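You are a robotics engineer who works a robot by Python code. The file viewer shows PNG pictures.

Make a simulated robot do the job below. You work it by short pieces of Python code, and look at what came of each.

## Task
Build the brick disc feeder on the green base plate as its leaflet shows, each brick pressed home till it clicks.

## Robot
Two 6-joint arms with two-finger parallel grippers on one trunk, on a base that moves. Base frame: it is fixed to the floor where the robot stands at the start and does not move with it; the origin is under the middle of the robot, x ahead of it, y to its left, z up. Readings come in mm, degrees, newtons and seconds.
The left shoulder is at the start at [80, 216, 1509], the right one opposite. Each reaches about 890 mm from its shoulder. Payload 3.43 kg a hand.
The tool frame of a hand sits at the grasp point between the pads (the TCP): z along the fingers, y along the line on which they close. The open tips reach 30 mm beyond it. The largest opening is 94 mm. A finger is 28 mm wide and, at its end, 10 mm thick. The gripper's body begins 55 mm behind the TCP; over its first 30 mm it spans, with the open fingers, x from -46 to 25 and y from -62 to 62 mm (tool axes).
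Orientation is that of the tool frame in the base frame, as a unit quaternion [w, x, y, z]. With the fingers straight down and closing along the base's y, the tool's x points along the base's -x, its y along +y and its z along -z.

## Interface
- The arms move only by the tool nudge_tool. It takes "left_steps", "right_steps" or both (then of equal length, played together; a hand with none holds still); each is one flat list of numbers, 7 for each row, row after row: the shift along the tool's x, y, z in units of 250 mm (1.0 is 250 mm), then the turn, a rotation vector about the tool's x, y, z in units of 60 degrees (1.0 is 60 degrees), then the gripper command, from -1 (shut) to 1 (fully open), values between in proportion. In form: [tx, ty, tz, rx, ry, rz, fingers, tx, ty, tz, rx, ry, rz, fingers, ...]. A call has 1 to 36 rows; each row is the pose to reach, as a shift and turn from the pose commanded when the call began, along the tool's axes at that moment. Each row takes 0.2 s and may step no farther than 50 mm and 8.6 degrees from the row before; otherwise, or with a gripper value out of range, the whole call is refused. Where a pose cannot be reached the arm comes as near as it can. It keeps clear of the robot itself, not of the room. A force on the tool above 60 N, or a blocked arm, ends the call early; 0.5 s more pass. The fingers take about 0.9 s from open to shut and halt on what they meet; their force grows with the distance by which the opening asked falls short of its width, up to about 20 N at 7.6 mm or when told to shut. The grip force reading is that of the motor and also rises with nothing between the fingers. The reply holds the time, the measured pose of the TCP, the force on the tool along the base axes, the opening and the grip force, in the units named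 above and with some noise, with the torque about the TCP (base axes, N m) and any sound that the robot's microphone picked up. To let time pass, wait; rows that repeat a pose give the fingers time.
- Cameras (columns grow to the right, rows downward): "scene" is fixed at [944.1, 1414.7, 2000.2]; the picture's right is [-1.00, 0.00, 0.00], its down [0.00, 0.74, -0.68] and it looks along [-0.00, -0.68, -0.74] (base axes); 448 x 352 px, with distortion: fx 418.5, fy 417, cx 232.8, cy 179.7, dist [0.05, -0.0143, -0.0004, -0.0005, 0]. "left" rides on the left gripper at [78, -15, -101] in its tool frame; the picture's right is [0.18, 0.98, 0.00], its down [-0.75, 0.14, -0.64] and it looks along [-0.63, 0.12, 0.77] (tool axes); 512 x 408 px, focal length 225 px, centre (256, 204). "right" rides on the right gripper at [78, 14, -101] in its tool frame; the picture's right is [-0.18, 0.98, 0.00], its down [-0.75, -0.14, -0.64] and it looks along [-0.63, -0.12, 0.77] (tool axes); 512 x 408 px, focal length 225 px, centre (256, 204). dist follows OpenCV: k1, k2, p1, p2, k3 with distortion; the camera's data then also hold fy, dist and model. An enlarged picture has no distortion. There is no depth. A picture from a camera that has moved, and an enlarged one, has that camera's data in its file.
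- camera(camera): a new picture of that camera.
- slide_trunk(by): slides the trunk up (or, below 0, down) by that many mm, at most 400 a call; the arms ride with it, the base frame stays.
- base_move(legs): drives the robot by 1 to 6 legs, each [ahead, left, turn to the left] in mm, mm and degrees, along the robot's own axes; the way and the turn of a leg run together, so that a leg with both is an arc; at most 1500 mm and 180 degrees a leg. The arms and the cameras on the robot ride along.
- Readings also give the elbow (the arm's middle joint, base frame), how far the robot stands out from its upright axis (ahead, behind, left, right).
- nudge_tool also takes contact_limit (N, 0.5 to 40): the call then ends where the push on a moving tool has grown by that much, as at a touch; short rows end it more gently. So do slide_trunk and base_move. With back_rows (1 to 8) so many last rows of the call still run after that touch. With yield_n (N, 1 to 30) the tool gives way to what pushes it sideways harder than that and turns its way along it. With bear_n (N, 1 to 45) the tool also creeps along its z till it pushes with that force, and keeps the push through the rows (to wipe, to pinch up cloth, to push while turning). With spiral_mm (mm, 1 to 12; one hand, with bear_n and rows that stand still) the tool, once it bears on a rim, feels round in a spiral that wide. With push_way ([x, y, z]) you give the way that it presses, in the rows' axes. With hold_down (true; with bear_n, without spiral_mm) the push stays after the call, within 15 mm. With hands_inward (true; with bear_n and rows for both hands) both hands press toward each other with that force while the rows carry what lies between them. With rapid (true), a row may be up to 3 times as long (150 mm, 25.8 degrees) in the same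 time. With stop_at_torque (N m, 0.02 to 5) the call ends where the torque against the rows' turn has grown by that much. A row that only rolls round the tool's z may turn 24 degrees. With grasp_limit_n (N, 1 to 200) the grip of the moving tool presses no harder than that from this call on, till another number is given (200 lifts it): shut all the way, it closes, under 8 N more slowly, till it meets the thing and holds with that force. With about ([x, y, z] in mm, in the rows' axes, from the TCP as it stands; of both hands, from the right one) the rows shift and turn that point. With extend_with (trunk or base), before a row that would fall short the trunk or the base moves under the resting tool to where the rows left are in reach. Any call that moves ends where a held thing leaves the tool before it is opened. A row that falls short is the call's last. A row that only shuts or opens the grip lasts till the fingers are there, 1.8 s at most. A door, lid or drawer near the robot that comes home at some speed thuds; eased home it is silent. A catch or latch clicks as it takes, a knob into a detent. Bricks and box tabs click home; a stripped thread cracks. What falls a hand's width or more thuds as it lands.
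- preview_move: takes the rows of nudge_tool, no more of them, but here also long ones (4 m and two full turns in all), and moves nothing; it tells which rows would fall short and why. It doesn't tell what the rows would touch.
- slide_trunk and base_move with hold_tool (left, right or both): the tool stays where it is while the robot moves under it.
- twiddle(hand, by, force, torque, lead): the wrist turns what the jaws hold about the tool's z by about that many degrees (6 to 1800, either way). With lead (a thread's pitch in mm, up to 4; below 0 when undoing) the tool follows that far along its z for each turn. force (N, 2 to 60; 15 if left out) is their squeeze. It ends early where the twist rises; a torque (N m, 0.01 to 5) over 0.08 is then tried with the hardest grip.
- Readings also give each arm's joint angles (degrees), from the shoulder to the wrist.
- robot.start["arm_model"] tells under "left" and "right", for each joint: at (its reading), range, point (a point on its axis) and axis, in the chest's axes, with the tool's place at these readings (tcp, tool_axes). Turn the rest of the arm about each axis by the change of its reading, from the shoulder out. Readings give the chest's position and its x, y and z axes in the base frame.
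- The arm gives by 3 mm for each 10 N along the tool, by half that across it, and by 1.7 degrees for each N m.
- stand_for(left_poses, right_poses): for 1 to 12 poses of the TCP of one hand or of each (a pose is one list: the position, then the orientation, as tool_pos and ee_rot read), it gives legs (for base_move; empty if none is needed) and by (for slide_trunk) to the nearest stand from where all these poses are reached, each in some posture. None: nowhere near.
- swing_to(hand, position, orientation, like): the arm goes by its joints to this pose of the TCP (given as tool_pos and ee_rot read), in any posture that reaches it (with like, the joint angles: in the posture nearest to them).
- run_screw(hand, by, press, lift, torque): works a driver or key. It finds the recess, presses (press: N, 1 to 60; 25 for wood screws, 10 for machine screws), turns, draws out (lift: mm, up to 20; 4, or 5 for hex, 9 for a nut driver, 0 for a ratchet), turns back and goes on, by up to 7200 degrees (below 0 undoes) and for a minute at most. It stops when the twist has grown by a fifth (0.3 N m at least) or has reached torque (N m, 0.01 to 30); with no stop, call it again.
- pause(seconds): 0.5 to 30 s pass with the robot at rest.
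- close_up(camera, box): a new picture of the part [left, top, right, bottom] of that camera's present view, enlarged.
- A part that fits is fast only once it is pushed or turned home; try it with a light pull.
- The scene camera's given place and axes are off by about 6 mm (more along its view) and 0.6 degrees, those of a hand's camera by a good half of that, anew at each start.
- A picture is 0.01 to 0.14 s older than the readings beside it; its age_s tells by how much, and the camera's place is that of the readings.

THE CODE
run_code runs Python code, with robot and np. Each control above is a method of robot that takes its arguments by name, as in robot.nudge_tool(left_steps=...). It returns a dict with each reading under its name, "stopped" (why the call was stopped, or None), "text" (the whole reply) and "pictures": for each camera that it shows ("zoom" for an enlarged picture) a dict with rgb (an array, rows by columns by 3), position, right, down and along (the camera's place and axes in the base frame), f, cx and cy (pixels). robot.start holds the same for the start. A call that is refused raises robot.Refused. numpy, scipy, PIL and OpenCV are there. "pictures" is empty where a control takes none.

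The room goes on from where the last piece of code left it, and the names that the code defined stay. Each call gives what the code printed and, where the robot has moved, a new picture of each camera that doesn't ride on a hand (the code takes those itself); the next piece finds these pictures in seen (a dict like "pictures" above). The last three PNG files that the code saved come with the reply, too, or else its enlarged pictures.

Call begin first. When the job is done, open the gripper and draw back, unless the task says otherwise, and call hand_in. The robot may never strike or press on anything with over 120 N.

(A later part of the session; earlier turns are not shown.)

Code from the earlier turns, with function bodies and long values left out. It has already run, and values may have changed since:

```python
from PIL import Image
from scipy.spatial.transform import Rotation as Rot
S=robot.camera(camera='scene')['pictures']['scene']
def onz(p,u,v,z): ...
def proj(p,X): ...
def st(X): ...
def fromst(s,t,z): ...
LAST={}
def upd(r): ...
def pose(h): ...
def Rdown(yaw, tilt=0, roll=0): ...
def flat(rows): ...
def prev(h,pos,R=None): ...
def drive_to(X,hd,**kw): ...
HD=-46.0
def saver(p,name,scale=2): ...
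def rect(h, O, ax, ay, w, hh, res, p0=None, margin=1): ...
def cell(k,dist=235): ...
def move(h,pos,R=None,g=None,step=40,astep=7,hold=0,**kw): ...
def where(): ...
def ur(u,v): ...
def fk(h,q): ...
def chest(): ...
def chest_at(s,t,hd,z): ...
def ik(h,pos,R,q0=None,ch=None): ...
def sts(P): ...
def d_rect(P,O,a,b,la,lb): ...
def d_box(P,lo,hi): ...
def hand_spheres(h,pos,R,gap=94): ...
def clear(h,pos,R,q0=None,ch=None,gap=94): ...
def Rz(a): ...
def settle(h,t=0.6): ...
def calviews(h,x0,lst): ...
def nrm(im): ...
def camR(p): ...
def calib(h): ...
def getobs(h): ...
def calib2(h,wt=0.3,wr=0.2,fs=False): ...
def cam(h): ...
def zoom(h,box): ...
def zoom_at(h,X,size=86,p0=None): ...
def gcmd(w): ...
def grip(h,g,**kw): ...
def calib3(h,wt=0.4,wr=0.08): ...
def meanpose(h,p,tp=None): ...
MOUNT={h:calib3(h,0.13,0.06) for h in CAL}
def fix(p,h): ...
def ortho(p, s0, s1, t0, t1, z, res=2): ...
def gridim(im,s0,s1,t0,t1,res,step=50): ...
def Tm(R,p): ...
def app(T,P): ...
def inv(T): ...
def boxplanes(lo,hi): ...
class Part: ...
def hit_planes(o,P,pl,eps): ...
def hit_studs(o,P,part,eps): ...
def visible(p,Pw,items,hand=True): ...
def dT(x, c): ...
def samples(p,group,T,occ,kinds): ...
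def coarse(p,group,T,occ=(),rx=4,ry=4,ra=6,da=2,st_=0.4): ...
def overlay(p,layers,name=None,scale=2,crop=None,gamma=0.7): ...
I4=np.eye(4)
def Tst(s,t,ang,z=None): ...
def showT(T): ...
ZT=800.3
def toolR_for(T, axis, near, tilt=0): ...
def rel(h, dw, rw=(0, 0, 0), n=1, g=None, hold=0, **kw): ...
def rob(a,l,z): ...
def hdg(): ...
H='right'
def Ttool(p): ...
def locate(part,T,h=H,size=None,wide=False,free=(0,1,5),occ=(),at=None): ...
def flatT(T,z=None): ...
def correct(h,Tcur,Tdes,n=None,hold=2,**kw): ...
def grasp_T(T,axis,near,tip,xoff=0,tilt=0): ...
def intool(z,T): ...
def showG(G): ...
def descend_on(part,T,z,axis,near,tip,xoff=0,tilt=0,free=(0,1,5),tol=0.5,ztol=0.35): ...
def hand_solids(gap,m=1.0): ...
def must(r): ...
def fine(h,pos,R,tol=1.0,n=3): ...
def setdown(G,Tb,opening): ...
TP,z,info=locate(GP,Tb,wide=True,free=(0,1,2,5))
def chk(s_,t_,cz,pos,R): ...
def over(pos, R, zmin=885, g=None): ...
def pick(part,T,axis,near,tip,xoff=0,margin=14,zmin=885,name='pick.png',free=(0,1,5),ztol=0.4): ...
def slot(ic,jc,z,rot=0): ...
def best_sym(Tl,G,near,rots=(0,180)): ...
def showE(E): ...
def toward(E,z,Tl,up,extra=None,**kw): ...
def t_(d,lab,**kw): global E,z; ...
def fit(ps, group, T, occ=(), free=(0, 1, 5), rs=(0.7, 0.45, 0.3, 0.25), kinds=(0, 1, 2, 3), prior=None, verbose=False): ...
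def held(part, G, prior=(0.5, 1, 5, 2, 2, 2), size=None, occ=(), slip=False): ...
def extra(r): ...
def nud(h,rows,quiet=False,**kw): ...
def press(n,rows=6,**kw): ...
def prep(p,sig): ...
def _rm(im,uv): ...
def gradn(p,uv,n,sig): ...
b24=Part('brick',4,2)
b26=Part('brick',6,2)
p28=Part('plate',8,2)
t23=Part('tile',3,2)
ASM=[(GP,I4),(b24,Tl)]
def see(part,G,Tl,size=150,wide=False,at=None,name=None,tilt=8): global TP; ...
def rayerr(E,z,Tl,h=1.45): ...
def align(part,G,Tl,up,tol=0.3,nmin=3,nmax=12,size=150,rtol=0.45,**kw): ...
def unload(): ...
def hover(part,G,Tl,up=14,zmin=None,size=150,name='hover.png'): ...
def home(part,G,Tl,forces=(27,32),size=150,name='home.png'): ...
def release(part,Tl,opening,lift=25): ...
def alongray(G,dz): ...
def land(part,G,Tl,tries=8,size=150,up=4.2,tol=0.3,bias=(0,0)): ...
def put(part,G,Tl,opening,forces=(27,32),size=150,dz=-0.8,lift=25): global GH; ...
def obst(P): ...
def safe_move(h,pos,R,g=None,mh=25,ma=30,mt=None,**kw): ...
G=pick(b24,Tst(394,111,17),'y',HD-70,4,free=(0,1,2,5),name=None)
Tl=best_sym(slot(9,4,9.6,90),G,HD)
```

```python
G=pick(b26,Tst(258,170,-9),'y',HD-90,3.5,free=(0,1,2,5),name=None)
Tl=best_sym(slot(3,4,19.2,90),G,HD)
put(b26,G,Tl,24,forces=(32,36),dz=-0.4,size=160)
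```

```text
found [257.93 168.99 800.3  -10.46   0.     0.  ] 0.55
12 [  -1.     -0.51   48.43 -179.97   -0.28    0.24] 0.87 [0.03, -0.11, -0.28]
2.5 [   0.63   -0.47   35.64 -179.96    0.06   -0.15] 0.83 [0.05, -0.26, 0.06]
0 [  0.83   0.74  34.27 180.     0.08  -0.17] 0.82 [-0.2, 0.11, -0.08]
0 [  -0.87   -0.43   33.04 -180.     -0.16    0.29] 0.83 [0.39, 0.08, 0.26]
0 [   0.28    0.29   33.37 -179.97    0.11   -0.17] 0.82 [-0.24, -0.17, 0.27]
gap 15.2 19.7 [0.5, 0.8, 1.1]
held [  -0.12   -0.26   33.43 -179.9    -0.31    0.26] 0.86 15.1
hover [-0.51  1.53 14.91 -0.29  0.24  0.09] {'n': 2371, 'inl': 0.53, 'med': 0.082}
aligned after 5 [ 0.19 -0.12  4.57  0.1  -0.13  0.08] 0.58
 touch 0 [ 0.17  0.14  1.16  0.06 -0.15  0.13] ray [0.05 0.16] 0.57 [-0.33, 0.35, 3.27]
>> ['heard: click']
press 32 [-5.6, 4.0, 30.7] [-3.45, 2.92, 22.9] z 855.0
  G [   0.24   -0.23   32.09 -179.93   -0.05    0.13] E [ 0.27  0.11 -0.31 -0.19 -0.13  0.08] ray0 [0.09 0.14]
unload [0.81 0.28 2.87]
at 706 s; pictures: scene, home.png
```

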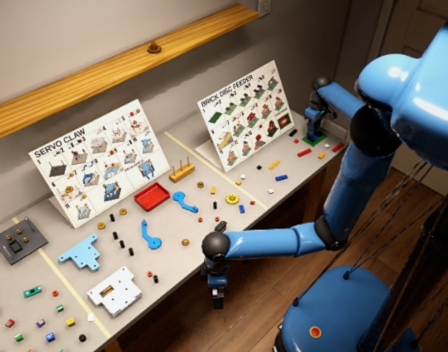

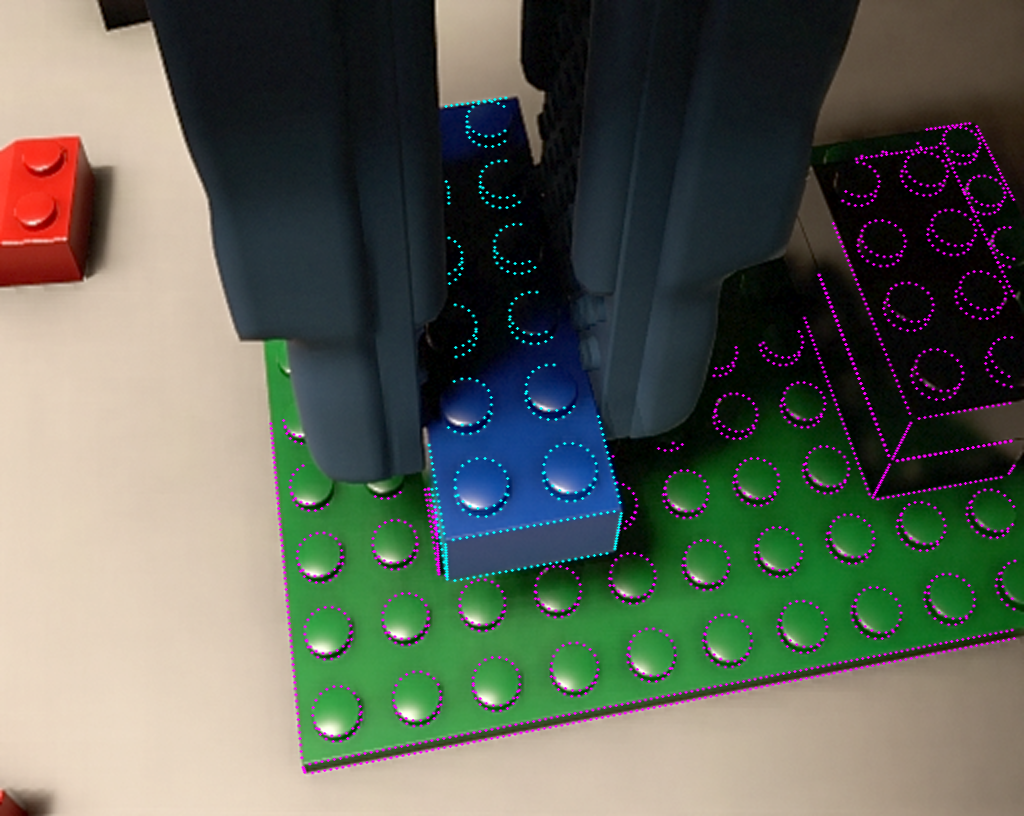

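```python
G=pick(b26,Tst(351,62,-25),'y',HD-100,3.3,free=(0,1,2,5),name=None)
Tl=best_sym(slot(9,4,19.2,90),G,HD)
ok=put(b26,G,Tl,24,forces=(32,36),dz=-0.3,size=160)
def inspect(yaw=0,tilt=25,name='a.png',dist=60,size=170,parts=None):
    top=max(app(TP@b,[0,0,a.h])[2] for a,b in ASM); c=TP[:3,3].copy(); c[2]=(ZT+top)/2
    R=Rdown(HD+yaw,tilt); d=R@np.array([-0.42,-0.08,0.9]); d/=np.linalg.norm(d)
    tcp=c-d*(150+dist)-R@MOUNT[H][1]; tcp[2]=max(tcp[2],top+50)
    over(tcp,R,zmin=max(885,top+55),g=1)
    E,z,info=see(None,None,I4,size,at=c,wide=True); print('build',showT(z['TP']),info)
    T=z['TP']
    for k in (range(1,len(ASM)) if parts is None else parts):
        a,b=ASM[k]; occ=[(x,T@y) for j,(x,y) in enumerate(ASM) if j!=k]
        try:
            T2,i2=fit(z,[(a,I4)],T@b,occ,free=(2,3,4),prior=(0,0,0.3,0.3,0.3,0),rs=(0.7,0.5,0.3,0.25)); print('  part',k,showE(inv(T@b)@T2)[2:5],i2)
        except Exception as e: print('  part',k,'hidden')
    saver(z,name); return z
if ok: z=inspect()
```

```text
found [349.77  61.54 800.3  -24.42   0.     0.  ] 0.79
12 [ -0.4   -0.23  44.76 179.84   0.19  -0.24] 0.83 [0.62, -0.16, -0.29]
2.5 [ -1.23   1.3   36.31 179.88  -0.49   0.15] 0.8 [-0.27, -0.07, -0.27]
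0 [  -0.15   -1.13   32.27 -179.84    0.17   -0.3 ] 0.8 [-0.02, -0.03, -0.1]
0 [   0.2     0.04   33.02 -179.81   -0.15    0.28] 0.83 [0.44, -0.02, 0.21]
gap 14.9 19.9 [0.0, 0.1, 0.2]
held [   0.04   -0.21   33.2  -179.85   -0.37    0.5 ] 0.82 14.8
hover [ 1.47  0.33 14.54  0.18 -0.08  0.67] {'n': 2458, 'inl': 0.57, 'med': 0.082}
aligned after 9 [-0.03 -0.04  3.86 -0.28 -0.11 -0.08] 0.61
 touch 0 [-0.02  0.19  1.31 -0.37 -0.18 -0.1 ] ray [-0.06  0.2 ] 0.6 [-0.51, -0.7, 1.88]
>> ['heard: click']
press 32 [-3.5, 3.2, 32.6] [-1.74, 2.13, 23.1] z 853.2
  G [  0.24  -0.25  32.05 179.97  -0.05   0.44] E [ 0.31 -0.26 -0.44 -0.53 -0.13 -0.06] ray0 [ 0.05 -0.2 ]
unload [ 0.38 -0.91  2.37]
build [ 68.87 120.16 800.18  -0.21  -0.03  -0.01] {'n': 4716, 'inl': 0.45, 'med': 0.103}
  part 1 [0.05 2.75 0.51] {'n': 151, 'inl': 0.4, 'med': 0.103}
  part 2 [0.24 0.71 0.16] {'n': 118, 'inl': 0.76, 'med': 0.039}
  part 3 [-0.51 -0.1   0.99] {'n': 158, 'inl': 0.16, 'med': 0.185}
  part 4 [ 0.41  0.37 -1.99] {'n': 106, 'inl': 0.4, 'med': 0.107}
  part 5 [-0.   -0.73  0.04] {'n': 710, 'inl': 0.49, 'med': 0.096}
  part 6 [0.08 0.16 0.08] {'n': 711, 'inl': 0.52, 'med': 0.092}
at 746 s; pictures: scene, home.png, a.png
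```

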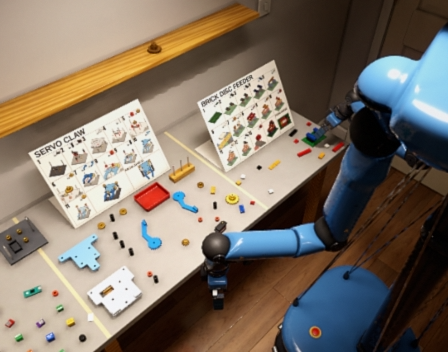

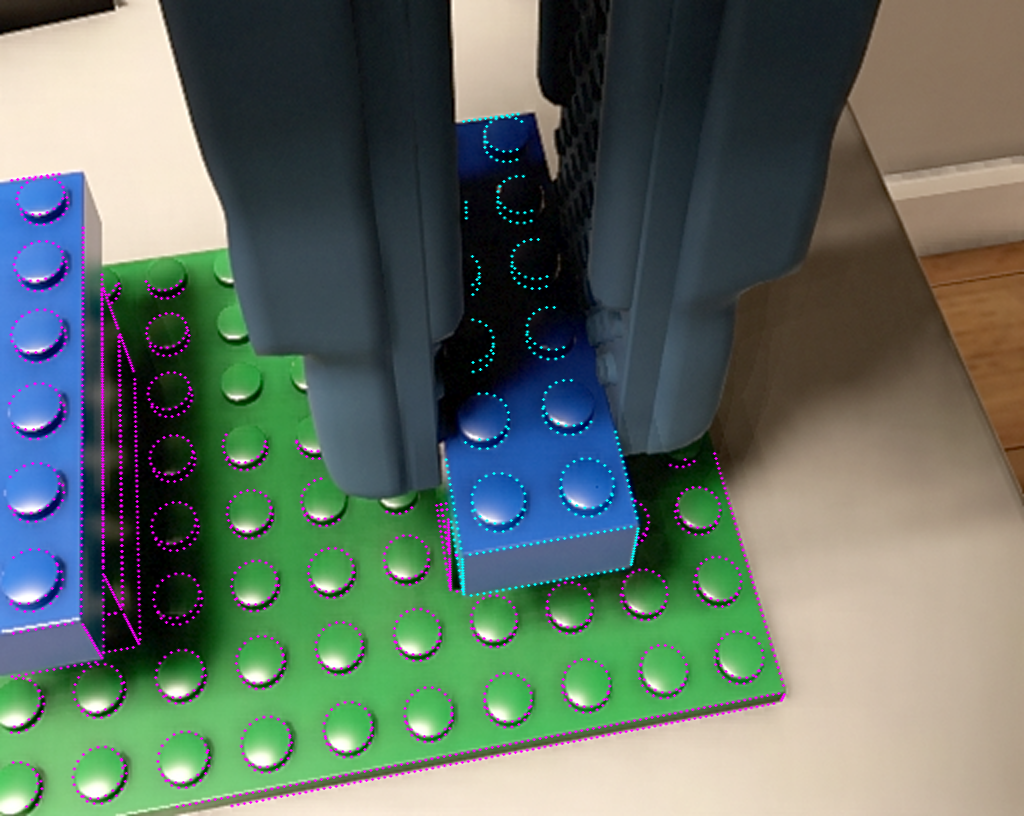

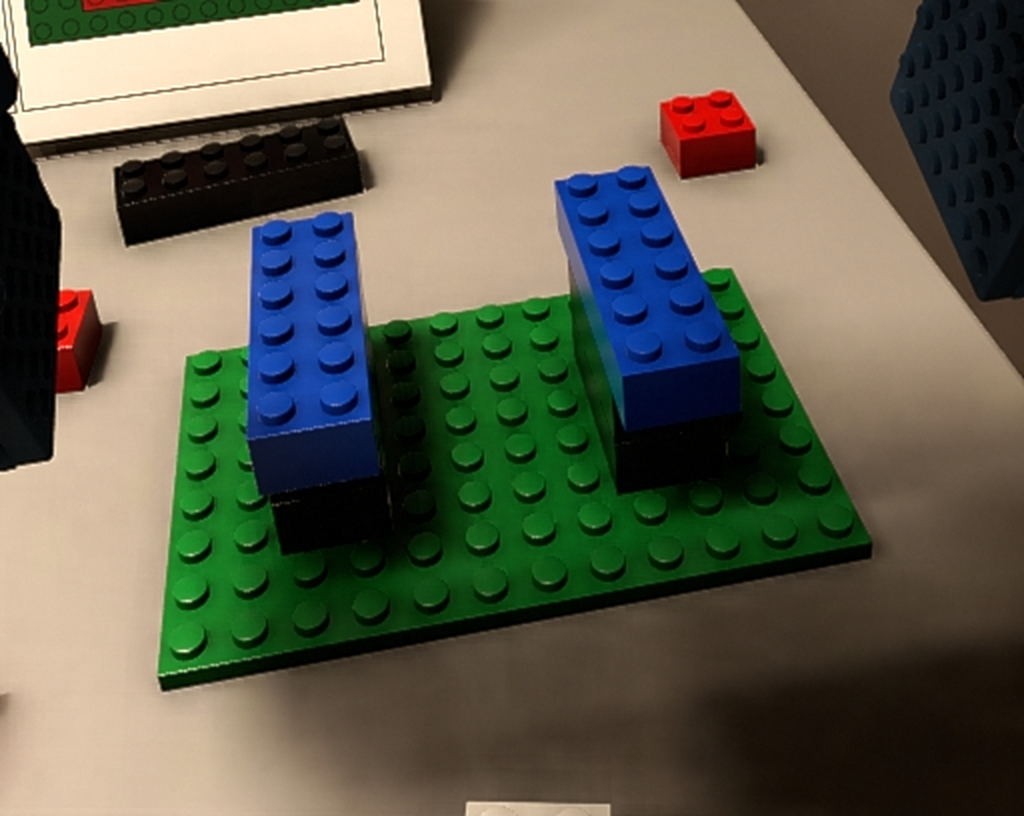

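```python
G=pick(p28,Tst(311,131,3),'y',HD-90,0.5,free=(0,1,2,5),name='pick.png',ztol=0.3)
Tl=best_sym(slot(6,4,28.8,0),G,HD-90)
hover(p28,G,Tl,size=170)
```

```text
found [311.27 131.46 800.3    3.43   0.     0.  ] 0.63
12 [  -0.15    0.48   43.14 -179.9     0.04   -0.07] 0.81 [0.08, 0.09, -0.02]
2.5 [  1.17   1.13  32.9  179.65  -0.26   0.19] 0.77 [-0.03, 0.01, -0.77]
0 [  -1.1    -0.3    30.21 -179.91    0.09   -0.08] 0.78 [0.07, 0.0, 0.38]
gap 15.2 19.5 [-0.5, -0.4, -0.7]
held [  -1.44   -0.32   30.28 -179.99   -0.29   -0.18] 0.83 15.2
hover [ 0.88 -0.22 14.06  0.03  0.21  0.17] {'n': 1680, 'inl': 0.5, 'med': 0.092}
at 760 s; pictures: scene, pick.png, hover.png
```

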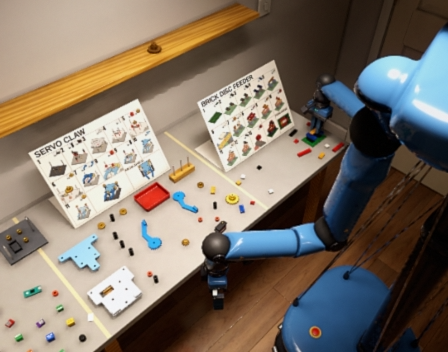

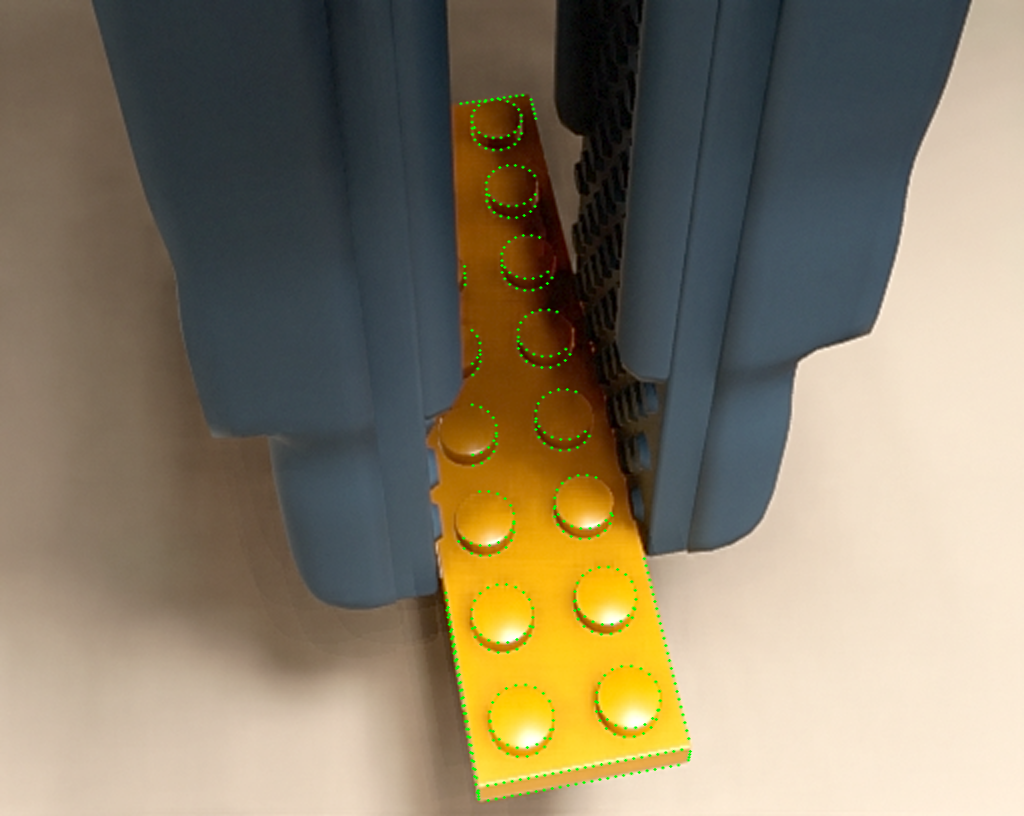

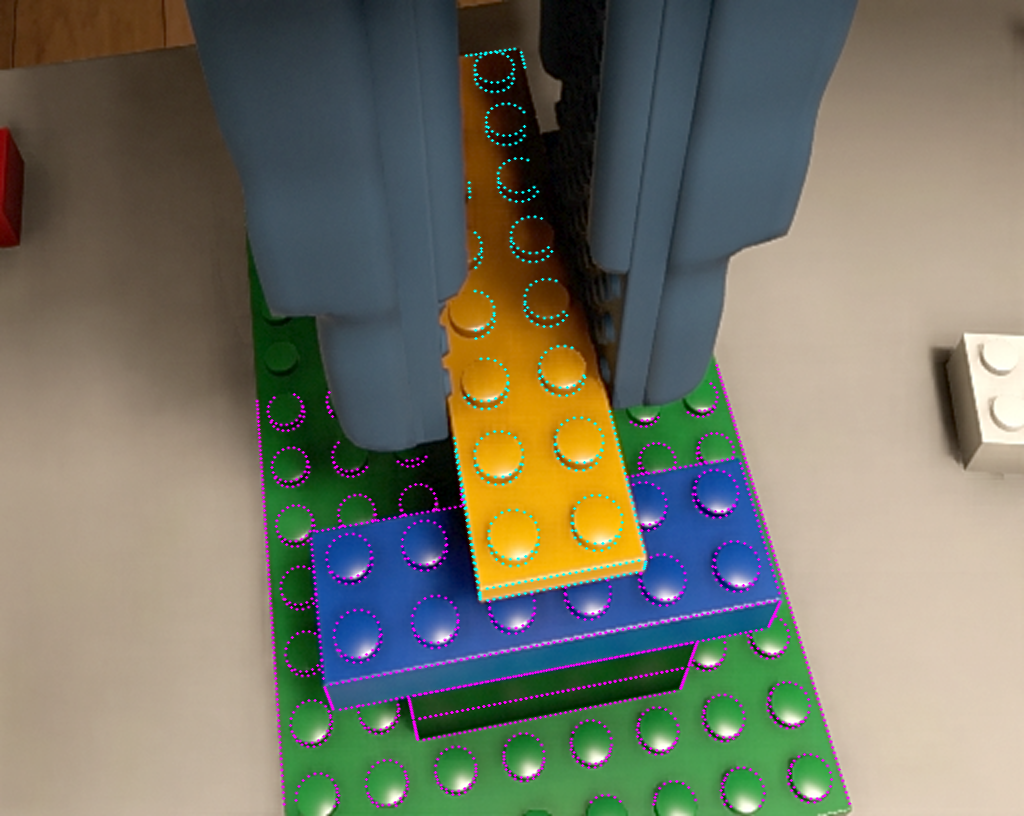

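```python
_align=align
def land(part,G,Tl,tries=8,size=150,up=4.2,tol=0.3,bias=(0,0),rtol=0.45):
    for k in range(tries):
        E,z=align(part,G,Tl@Tm(np.eye(3),[bias[0],bias[1],0]),up,tol=tol,nmin=0,nmax=20,size=size,rtol=rtol)
        upd(robot.slide_trunk(by=-float(np.clip(E[2,3]-1.2,1,3.4)))); f=settle(H,0.5)[H+'_mean force']
        for j in range(6):
            if f[2]>1.5: break
            upd(robot.slide_trunk(by=-0.8)); f=settle(H,0.5)[H+'_mean force']
        E,z,info=see(part,G,Tl,size); e=rayerr(E,z,Tl,1.38); print(' touch',k,showE(E),'ray',e.round(2),info['inl'],f)
        if np.linalg.norm(e)<0.22 and E[2,3]<2.6: return alongray(G,E[2,3]-1.38),True
        if abs(E[2,3]-1.8)<1.3: G=alongray(G,E[2,3]-1.8)
        else: print('odd touch height'); see(part,G,Tl,size,name='bad.png'); upd(robot.slide_trunk(by=3)); return G,False
        upd(robot.slide_trunk(by=float(np.clip(up-1.8+0.3*max(0,f[2]),1,3.4)))); settle(H,0.5)
    return G,False
G,ok=land(p28,G,Tl,size=170,rtol=0.3); print(ok)
if ok: ok,G2=home(p28,G,Tl,(30,),170)
```

```text
aligned after 8 [ 0.21  0.02  4.47  0.06 -0.1   0.03] 0.58
 touch 0 [ 0.2  -0.09  1.08  0.13 -0.14  0.03] ray [ 0.02 -0.06] 0.64 [-0.67, 0.46, 2.89]
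True
press 30 [-1.7, 1.6, 22.6] [-1.91, 2.12, 19.81] z 854.7
  G [ -1.25  -0.62  26.66 179.69  -0.49  -0.39] E [-0.32 -0.25 -3.77  0.35 -0.34 -0.13] ray0 [-2.62  0.11]
at 773 s; pictures: scene, home.png
```

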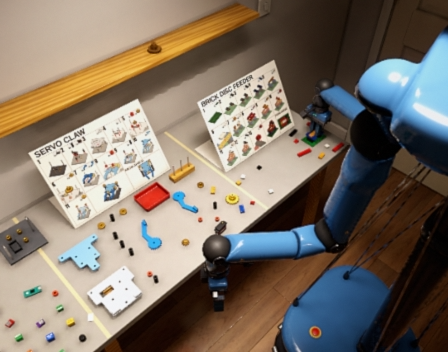

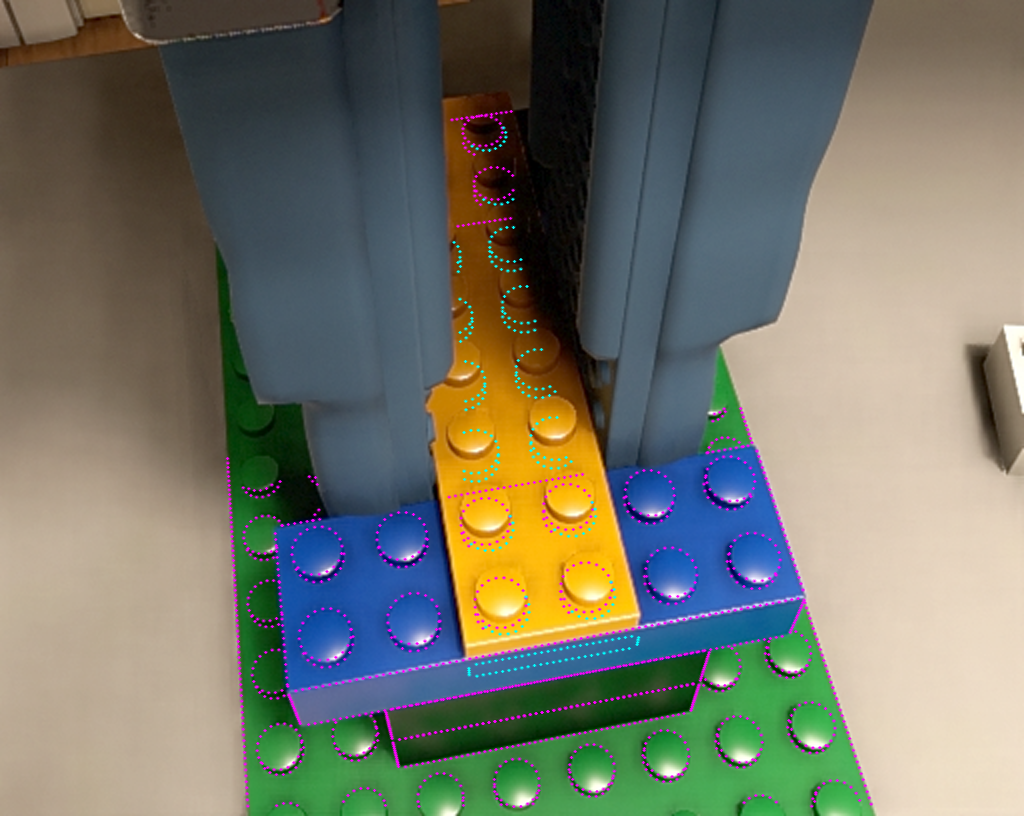

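```python
print(unload()); grip(H,gcmd(24)); rel(H,[0,0,30],n=8,hold=2)
def seat(part,Tl,size=150,name=None,asm=None):
    # height and tilt of one part over its place, from the present view
    A=ASM if asm is None else asm
    p0=cam(H); z=zoom_at(H,app(TP@Tl,[0,0,0])+p0['toolR']@[6,0,0],size,p0); occ=[(part,TP@Tl)]
    T=coarse(z,A,TP,occ,rx=3,ry=3,ra=1.2,da=0.6); occ=[(part,T@Tl)]
    T,info=fit(z,A,T,occ,free=(0,1,2,5)); T,info=fit(z,A,T,occ,free=range(6),rs=(0.35,0.28,0.25),prior=(0,0,0,20,20,0))
    occ=[(a,T@b) for a,b in A]; best=None
    for dz in (0,0.7,1.4):
        T2,i2=fit(z,[(part,I4)],T@Tl@Tm(np.eye(3),[0,0,dz]),occ,free=(2,3,4),prior=(0,0,0.2,1,1,0),rs=(0.5,0.4,0.3,0.25))
        if best is None or i2['inl']>best[1]['inl']: best=(T2,i2)
    e=showE(inv(T@Tl)@best[0]); print('seat z,rx,ry',e[2:5],best[1],info['inl'])
    if name: overlay(z,[(occ,(255,0,255)),([(part,best[0])],(0,255,255))],name)
    return e,z
def thumb(part,Tl,R,n=32,off=(0,0),lift=25):
    X=app(TP@Tl,[off[0],off[1],part.h+(0 if part.kind=='tile' else 1.8)+1.4])
    D=Tm(R,X+[0,0,30+8]); grip(H,-1)
    over(D[:3,3],R); E,z,info=see(None,None,Tl)
    D[:3,3]=app(z['TP']@Tl,[off[0],off[1],part.h+(0 if part.kind=='tile' else 1.8)+1.4])+[0,0,33]
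    correct(H,Ttool(z),D,hold=3)
    r=rel(H,[0,0,-8],n=20,contact_limit=2.5); print('touch at',(pose(H)[0]-D[:3,3]+[0,0,3]).round(1))
    r=press(n,rows=8); ok=any('click' in l for l in extra(r))
    return ok
grip(H,gcmd(50)); settle(H); seat(p28,Tl,170)
ok=thumb(p28,Tl,pose(H)[1],32); print(ok)
print(unload()); rel(H,[0,0,25],n=5); grip(H,gcmd(50)); settle(H); seat(p28,Tl,170,'a.png')
```

```text
[0.25 0.19 1.14]
seat z,rx,ry [ 0.28  0.42 -0.76] {'n': 893, 'inl': 0.65, 'med': 0.073} 0.52
touch at [ 1.7  0.7 -0.5]
>> ['heard: click']
press 32 [-5.0, 5.4, 32.0] [-3.54, 3.26, 25.5] z 867.0
True
[-0.52 -0.58  2.86]
seat z,rx,ry [-0.03  0.37 -0.24] {'n': 871, 'inl': 0.62, 'med': 0.077} 0.52
at 801 s; pictures: scene, a.png
```

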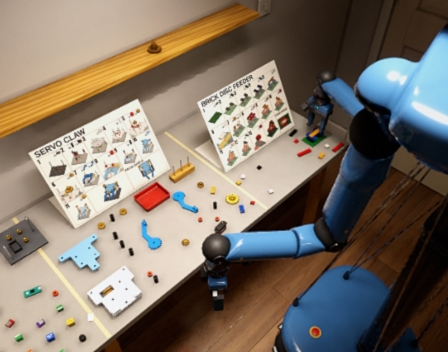

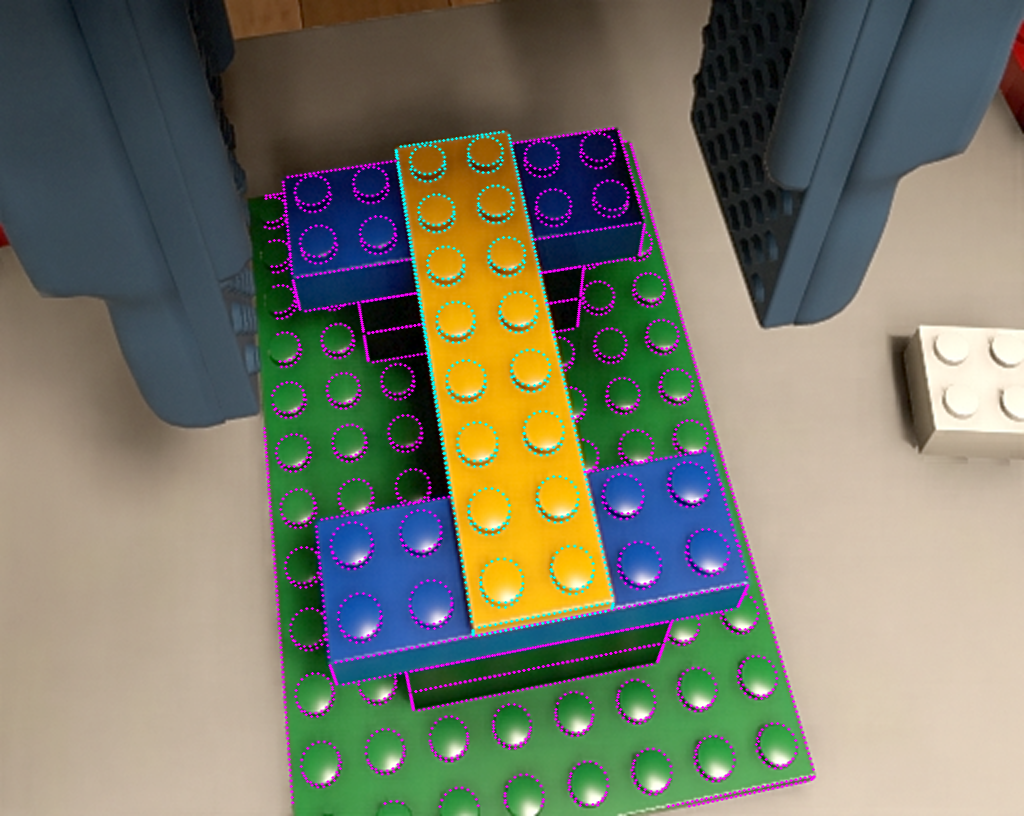

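```python
R=pose(H)[1]
for ox in(22,-22):
    ok=thumb(p28,Tl,R,30,off=(ox,0)); print(ox,ok,unload()); rel(H,[0,0,15],n=4)
rel(H,[0,0,10],n=2); grip(H,gcmd(50)); must(safe_move(H,app(TP@Tl,[0,0,0])+[0,0,62],R,mh=15)); settle(H)
e,z=seat(p28,Tl,170); ASM.append((p28,Tl))
Image.fromarray(np.zeros((8,8,3),np.uint8)).save('x.png')
```

```text
touch at [ 0.6  1.3 -1.2]
press 30 [-4.4, 1.9, 30.4] [-1.85, 1.4, 24.35] z 866.7
22 False [-0.48  0.48  1.15]
touch at [ 1.7 -2.5 -1.1]
press 30 [-2.4, 2.4, 29.2] [-2.01, 2.55, 24.48] z 866.9
-22 False [-0.73 -0.02  2.65]
seat z,rx,ry [-0.02  0.29 -0.34] {'n': 871, 'inl': 0.63, 'med': 0.068} 0.5
at 835 s; pictures: scene, x.png
```

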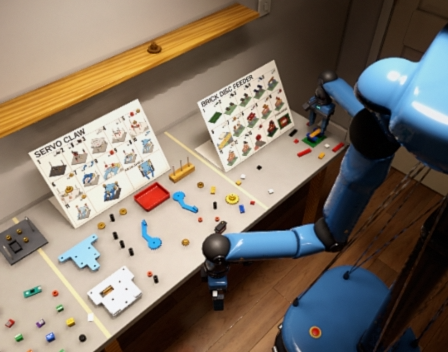

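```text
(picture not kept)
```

```python
must(safe_move(H,pose(H)[0]*[1,1,0]+[0,0,930],pose(H)[1],mh=15))
must(safe_move(H,rob(420,-216,940),Rdown(hdg()),mh=15))
PL0=pose('left')
must(safe_move('left',rob(150,620,1050),Rdown(hdg()+105,35))); settle('left')
p=cam('left'); saver(p,'a.png'); p9=p
print(st(onz(S,272/3,952/3,803)))
```

```text
[1196.99   82.62  803.  ]
at 842 s; pictures: scene, a.png
```

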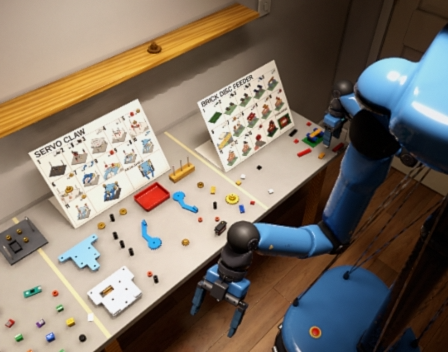

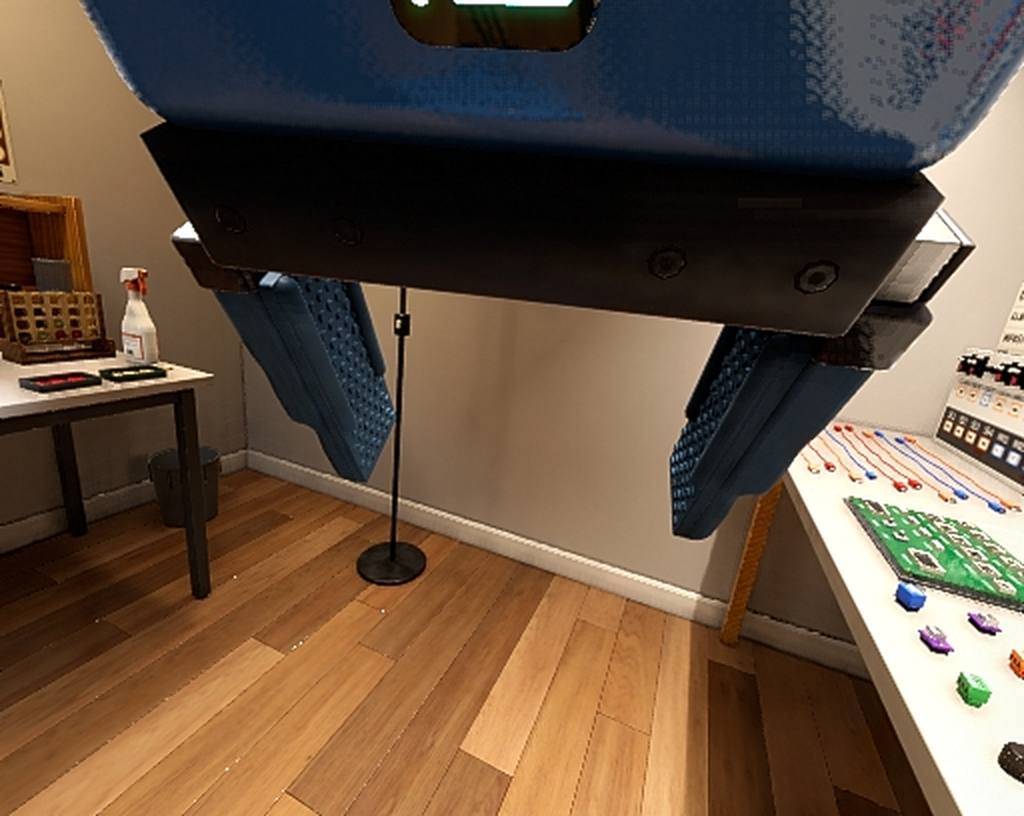

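```python
for n,(u,v) in dict(lamp=(391,565),leg=(201,596),wall=(560,577),tleg=(729,643)).items(): print(n,st(onz(p9,*ur(u,v),0)))
must(safe_move('left',rob(250,480,930),Rdown(hdg()+45,0)))
must(safe_move(H,rob(310,-216,915),Rdown(hdg()),mh=15))
drive_to(fromst(1300,-420,0),HD); where()
over(fromst(1195,80,900),Rdown(HD),g=gcmd(50))
p=cam(H); a=gridim(ortho(p,1090,1300,0,170,803,4.5),1090,1300,0,170,4.5,step=25); Image.fromarray(a).save('a.png')
```

```text
lamp [ 2121.75 -1133.77     0.  ]
leg [ 1671.13 -1544.92     0.  ]
wall [2400.19 -535.49    0.  ]
tleg [2360.18   78.19    0.  ]
base [1313.76 -401.27    0.  ] -45.8 L [1800.15 -154.9   931.  ] R [1104.22  -93.05  914.9 ] chest z 1415.9
at 856 s; pictures: scene, a.png
```

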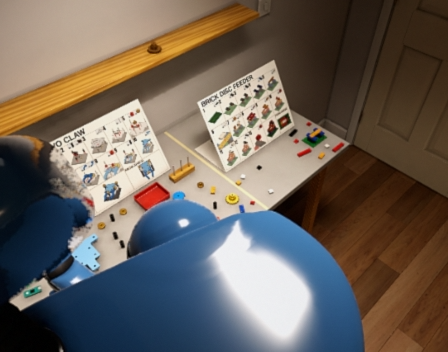

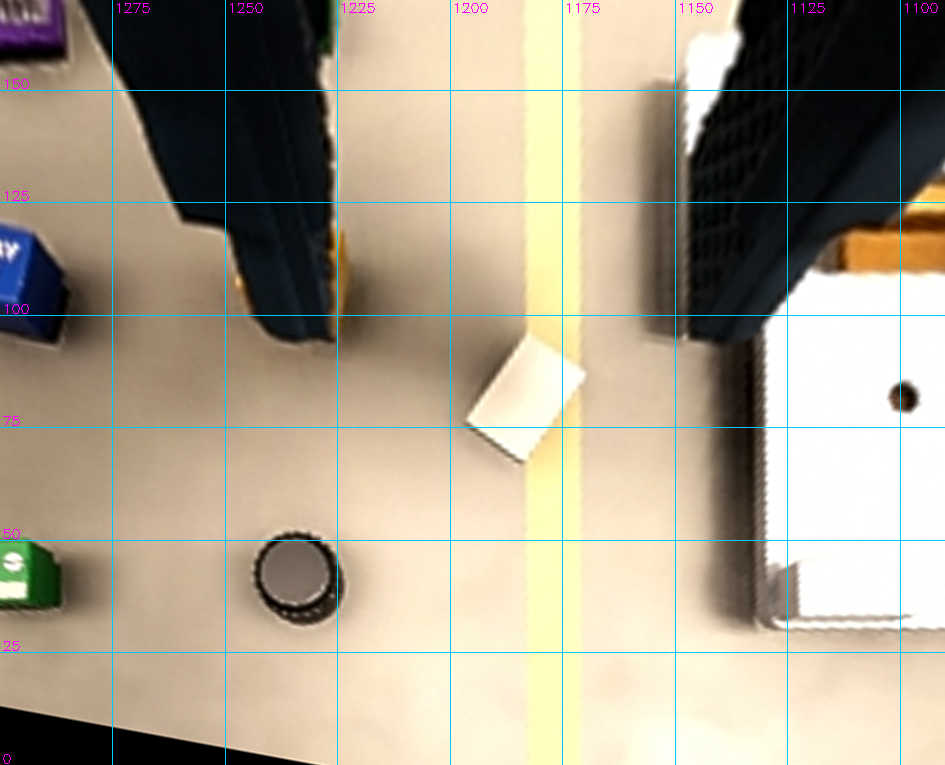

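```python
G=pick(t23,Tst(1183,82,55),'y',HD-35,0.4,margin=10,free=(0,1,5),name='pick.png',ztol=0.3,zmin=900)
```

```text
found [1183.62   81.28  800.3    54.42    0.      0.  ] 0.84
12 [  0.27   0.98  42.41 179.89   0.     0.05] 0.84 [0.3, -0.5, -0.18]
2.5 [   0.66    0.29   31.96 -179.58    0.      0.06] 0.83 [0.16, -0.02, 0.01]
0 [ -0.45  -1.17  31.44 179.87  -0.04  -0.03] 0.7 [0.17, -0.18, 0.25]
0 [   0.52   -0.27   30.96 -179.99    0.      0.  ] 0.7 [-0.08, -0.06, -0.1]
0 [  0.7   -0.33  29.44 179.97  -0.05   0.02] 0.73 [-0.08, 0.17, 0.09]
0 [  -1.12    1.03   30.54 -179.98   -0.01    0.04] 0.83 [0.3, 0.01, 0.15]
gap 15.0 20.1 [0.1, -0.1, -0.4]
held [  -1.27   -1.95   30.61 -179.69    0.66    0.04] 1.0 15.0
at 867 s; pictures: scene, pick.png
```

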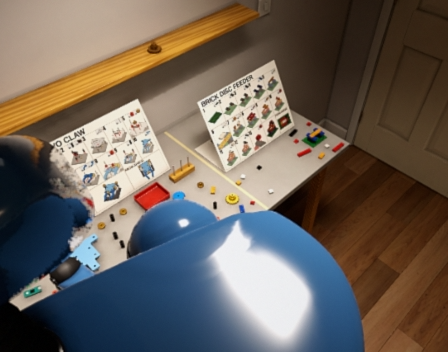

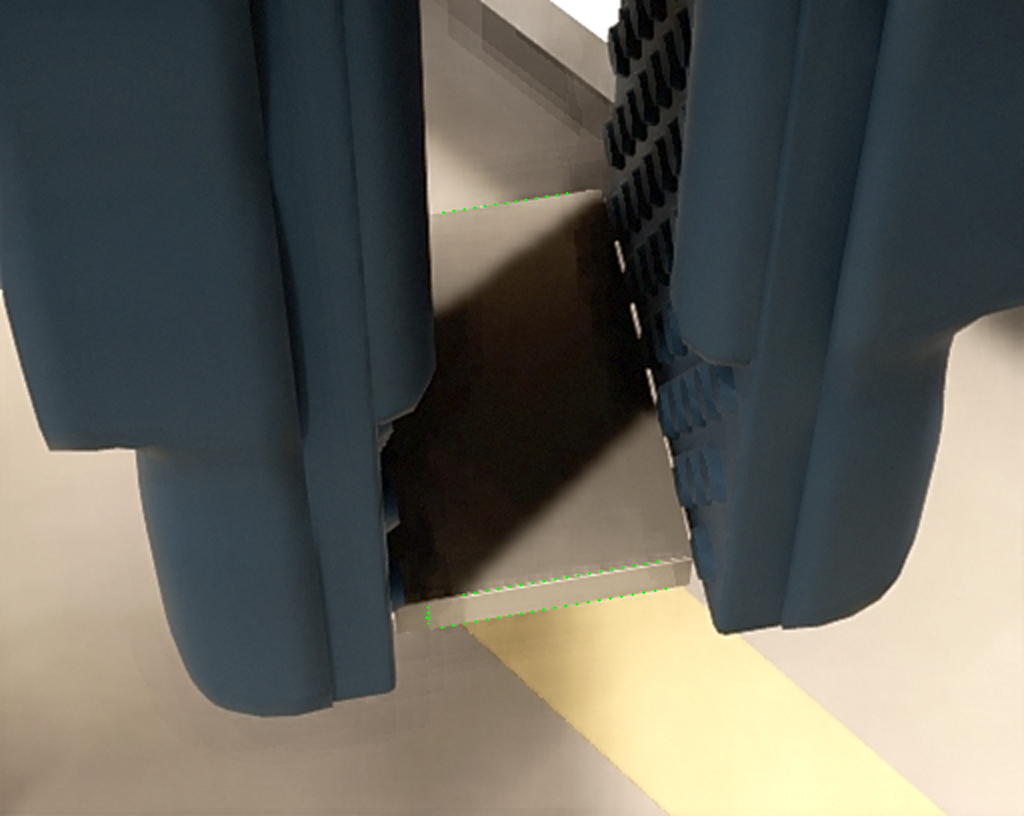

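```python
def held(part,G,prior=(0.5,6,5,2,2,2),size=None,occ=(),slip=False,rx=1.6):
    p0=cam(H); T=Ttool(p0)@G
    if size is None:
        cs=app(T,np.array([[sx*part.a,sy*part.b,z] for sx in(-1,1) for sy in(-1,1) for z in(0,part.h)])); uv=proj(p0,cs)
        size=max(86,np.ptp(uv[:,0])+14,(np.ptp(uv[:,1])+14)*512/408)
    z=zoom_at(H,app(T,[0,0,part.h/2]),size,p0); g=[(part,I4)]; T=Ttool(z)@G
    if slip: prior=(8,6,0.3,1.5,1.5,2)
    pr=np.array(prior,float); r=[rx,0.001]
    if abs(G[0,0])<0.5: pr=pr[[1,0,2,4,3,5]]; r=r[::-1]
    Tc=coarse(z,g,T,occ,rx=r[0],ry=r[1],ra=1,da=0.5,st_=0.2)
    if slip:
        d=intool(z,Tc)[:3,3]-G[:3,3]; v=G[:3,3]-MOUNT[H][1]; d=d-v*d[0]/v[0]; d[1]=0; Tc=Ttool(z)@Tm(G[:3,:3],G[:3,3]+d)
    T,info=fit(z,g,Tc,occ,free=range(6),prior=pr,rs=(0.6,0.45,0.3,0.3,0.25,0.25))
    return intool(z,T),z,info
def square(G):
    Rr=np.diag([1,-1,-1.])@G[:3,:3]; a=90*np.round(Rot.from_matrix(Rr).as_euler('ZYX',degrees=True)[0]/90)
    return Tm(np.diag([1,-1,-1.])@Rz(a),[G[0,3],-0.3,G[2,3]])
def pick(part,T,axis,near,tip,xoff=0,margin=14,zmin=885,name='pick.png',free=(0,1,5),ztol=0.4,ts=0):
    w=2*(part.b if axis=='y' else part.a)
    D=grasp_T(T,axis,near,32,xoff); over(D[:3,3],D[:3,:3],zmin,g=gcmd(min(94,w+margin+10)))
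    T,z,info=locate(part,T,wide=True); print('found',showT(T),info['inl'])
    if info['inl']<0.3: overlay(z,[([(part,T)],(0,255,0))],'bad.png'); raise Exception('poor fit')
    grip(H,gcmd(w+margin))
    T,z=descend_on(part,T,z,axis,near,tip,xoff,free=free,tol=0.7,ztol=ztol)
    G=intool(z,T)
    r=grip(H,-1); print('gap',r['right_finger_gap'],r['right_grasp_force'],r['right_force'])
    r=rel(H,[0,0,30],n=3,hold=2)
    G,z,info=held(part,square(G),prior=(0.3,5,3,1.5,1.5,1.5)); print('held',showG(G),info['inl'],LAST['right_finger_gap']); overlay(z,[([(part,Ttool(z)@G)],(0,255,0))],name)
    return G
G,z,info=held(t23,square(G)); print(showG(G),info)
z['gap']=22; overlay(z,[([(t23,Ttool(z)@G)],(0,255,0))],'a.png')
must(safe_move(H,pose(H)[0]*[1,1,0]+[0,0,920],pose(H)[1],mh=15,mt=0))
must(safe_move(H,rob(330,-216,920),Rdown(hdg()),mh=15))
drive_to(fromst(380,-410,0),HD); where(); print(LAST['right_finger_gap'])
```

```text
[ -1.33  -0.3   30.64 179.65   0.28  -0.06] {'n': 54, 'inl': 0.94, 'med': 0.04}
base [ 401.23 -416.94    0.  ] -46.5 L [ 880.14 -161.95  929.5 ] R [178.4 -93.2 920.9] chest z 1416.5
15.0
at 876 s; pictures: scene, a.png
```

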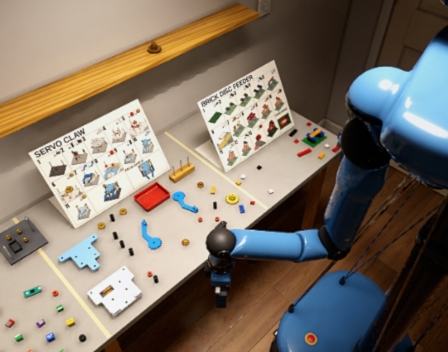

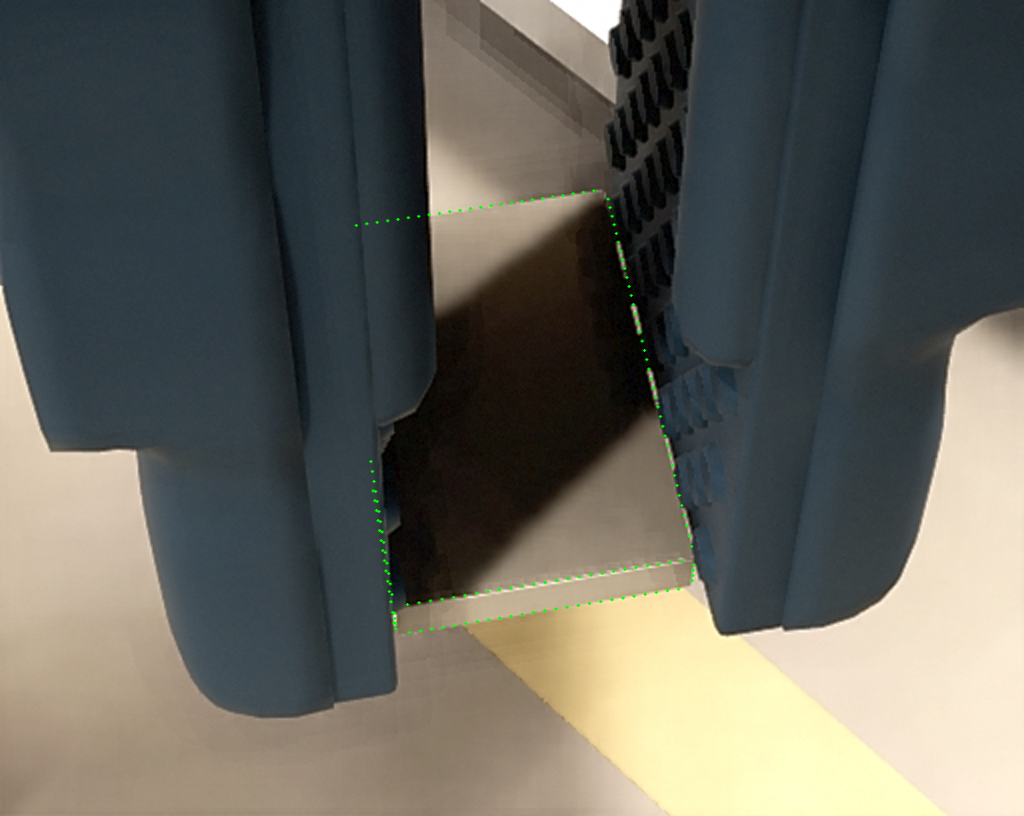

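```python
Tl=best_sym(slot(5.5,4,32.0,0),G,HD-90)
hover(t23,G,Tl,size=160,name=None)
G,ok=land(t23,G,Tl,size=160); print(ok)
if ok:
    ok,G2=home(t23,G,Tl,(14,),160)
```

```text
hover [ 2.79 -0.65 10.81 -0.02 -0.05 -0.02] {'n': 1946, 'inl': 0.64, 'med': 0.069}
aligned after 10 [-0.28 -0.    3.92 -0.1  -0.03 -0.05] 0.64
 touch 0 [ 0.   -0.04  1.51 -0.04 -0.09 -0.32] ray [ 0.08 -0.05] 0.63 [-0.27, 0.13, 2.28]
True
press 14 [-2.4, 2.0, 13.6] [-1.2, 0.59, 11.79] z 867.1
  G [ -1.41  -0.31  30.61 179.65   0.18  -0.07] E [ 0.1  -0.03  1.06  0.14 -0.37 -0.31] ray0 [ 0.75 -0.14]
at 893 s; pictures: scene, home.png
```

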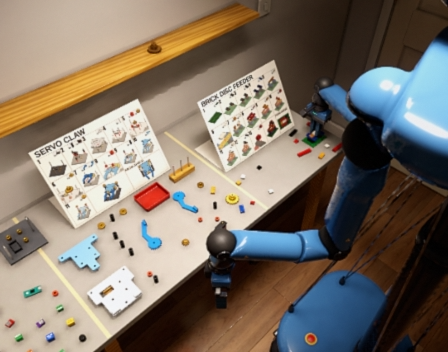

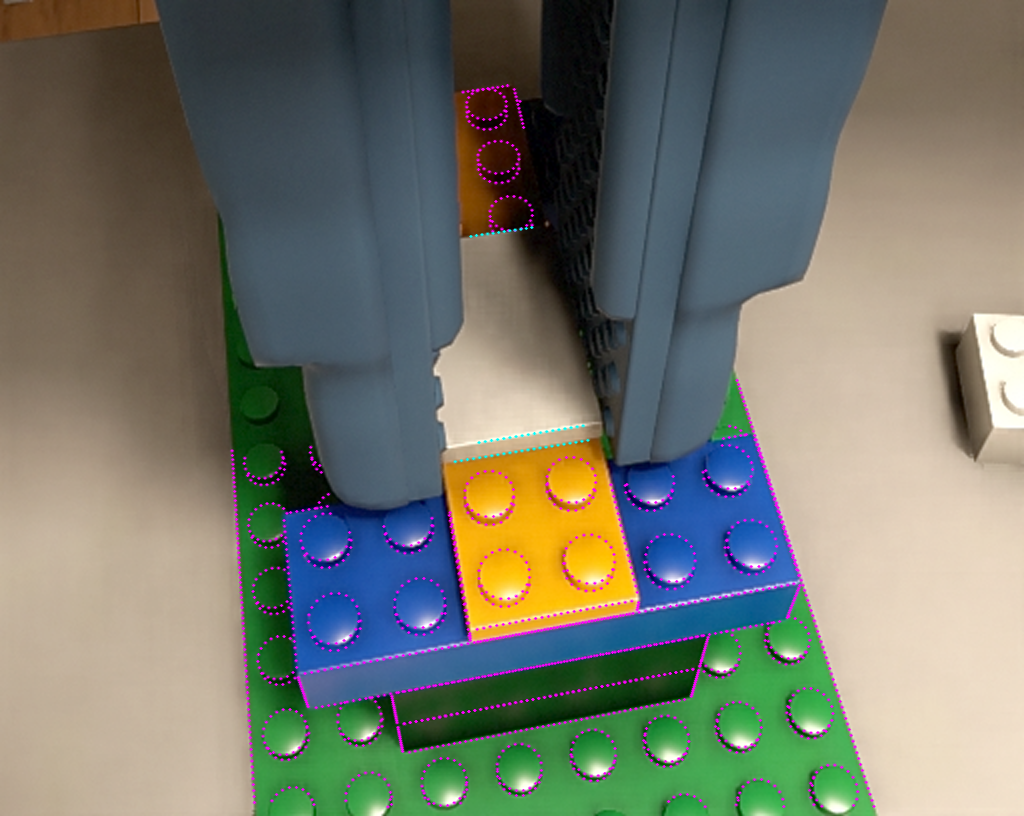

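```python
print(unload()); grip(H,gcmd(24)); rel(H,[0,0,16],n=5,hold=1)
R=pose(H)[1]
ok=thumb(t23,Tl,R,28); print(ok,unload()); rel(H,[0,0,28],n=5); grip(H,gcmd(50)); settle(H)
e,z=seat(t23,Tl,160,'a.png')
if ok: ASM.append((t23,Tl))
```

```text
[ 0.17  0.14 -0.1 ]
touch at [ 1.3  2.1 -1.1]
>> ['heard: click']
press 28 [-1.9, 3.0, 29.7] [-1.08, 2.56, 22.29] z 868.0
True [-0.13 -0.64  2.19]
seat z,rx,ry [ 0.15 -0.26 -0.37] {'n': 201, 'inl': 0.94, 'med': 0.04} 0.57
at 915 s; pictures: scene, a.png
```

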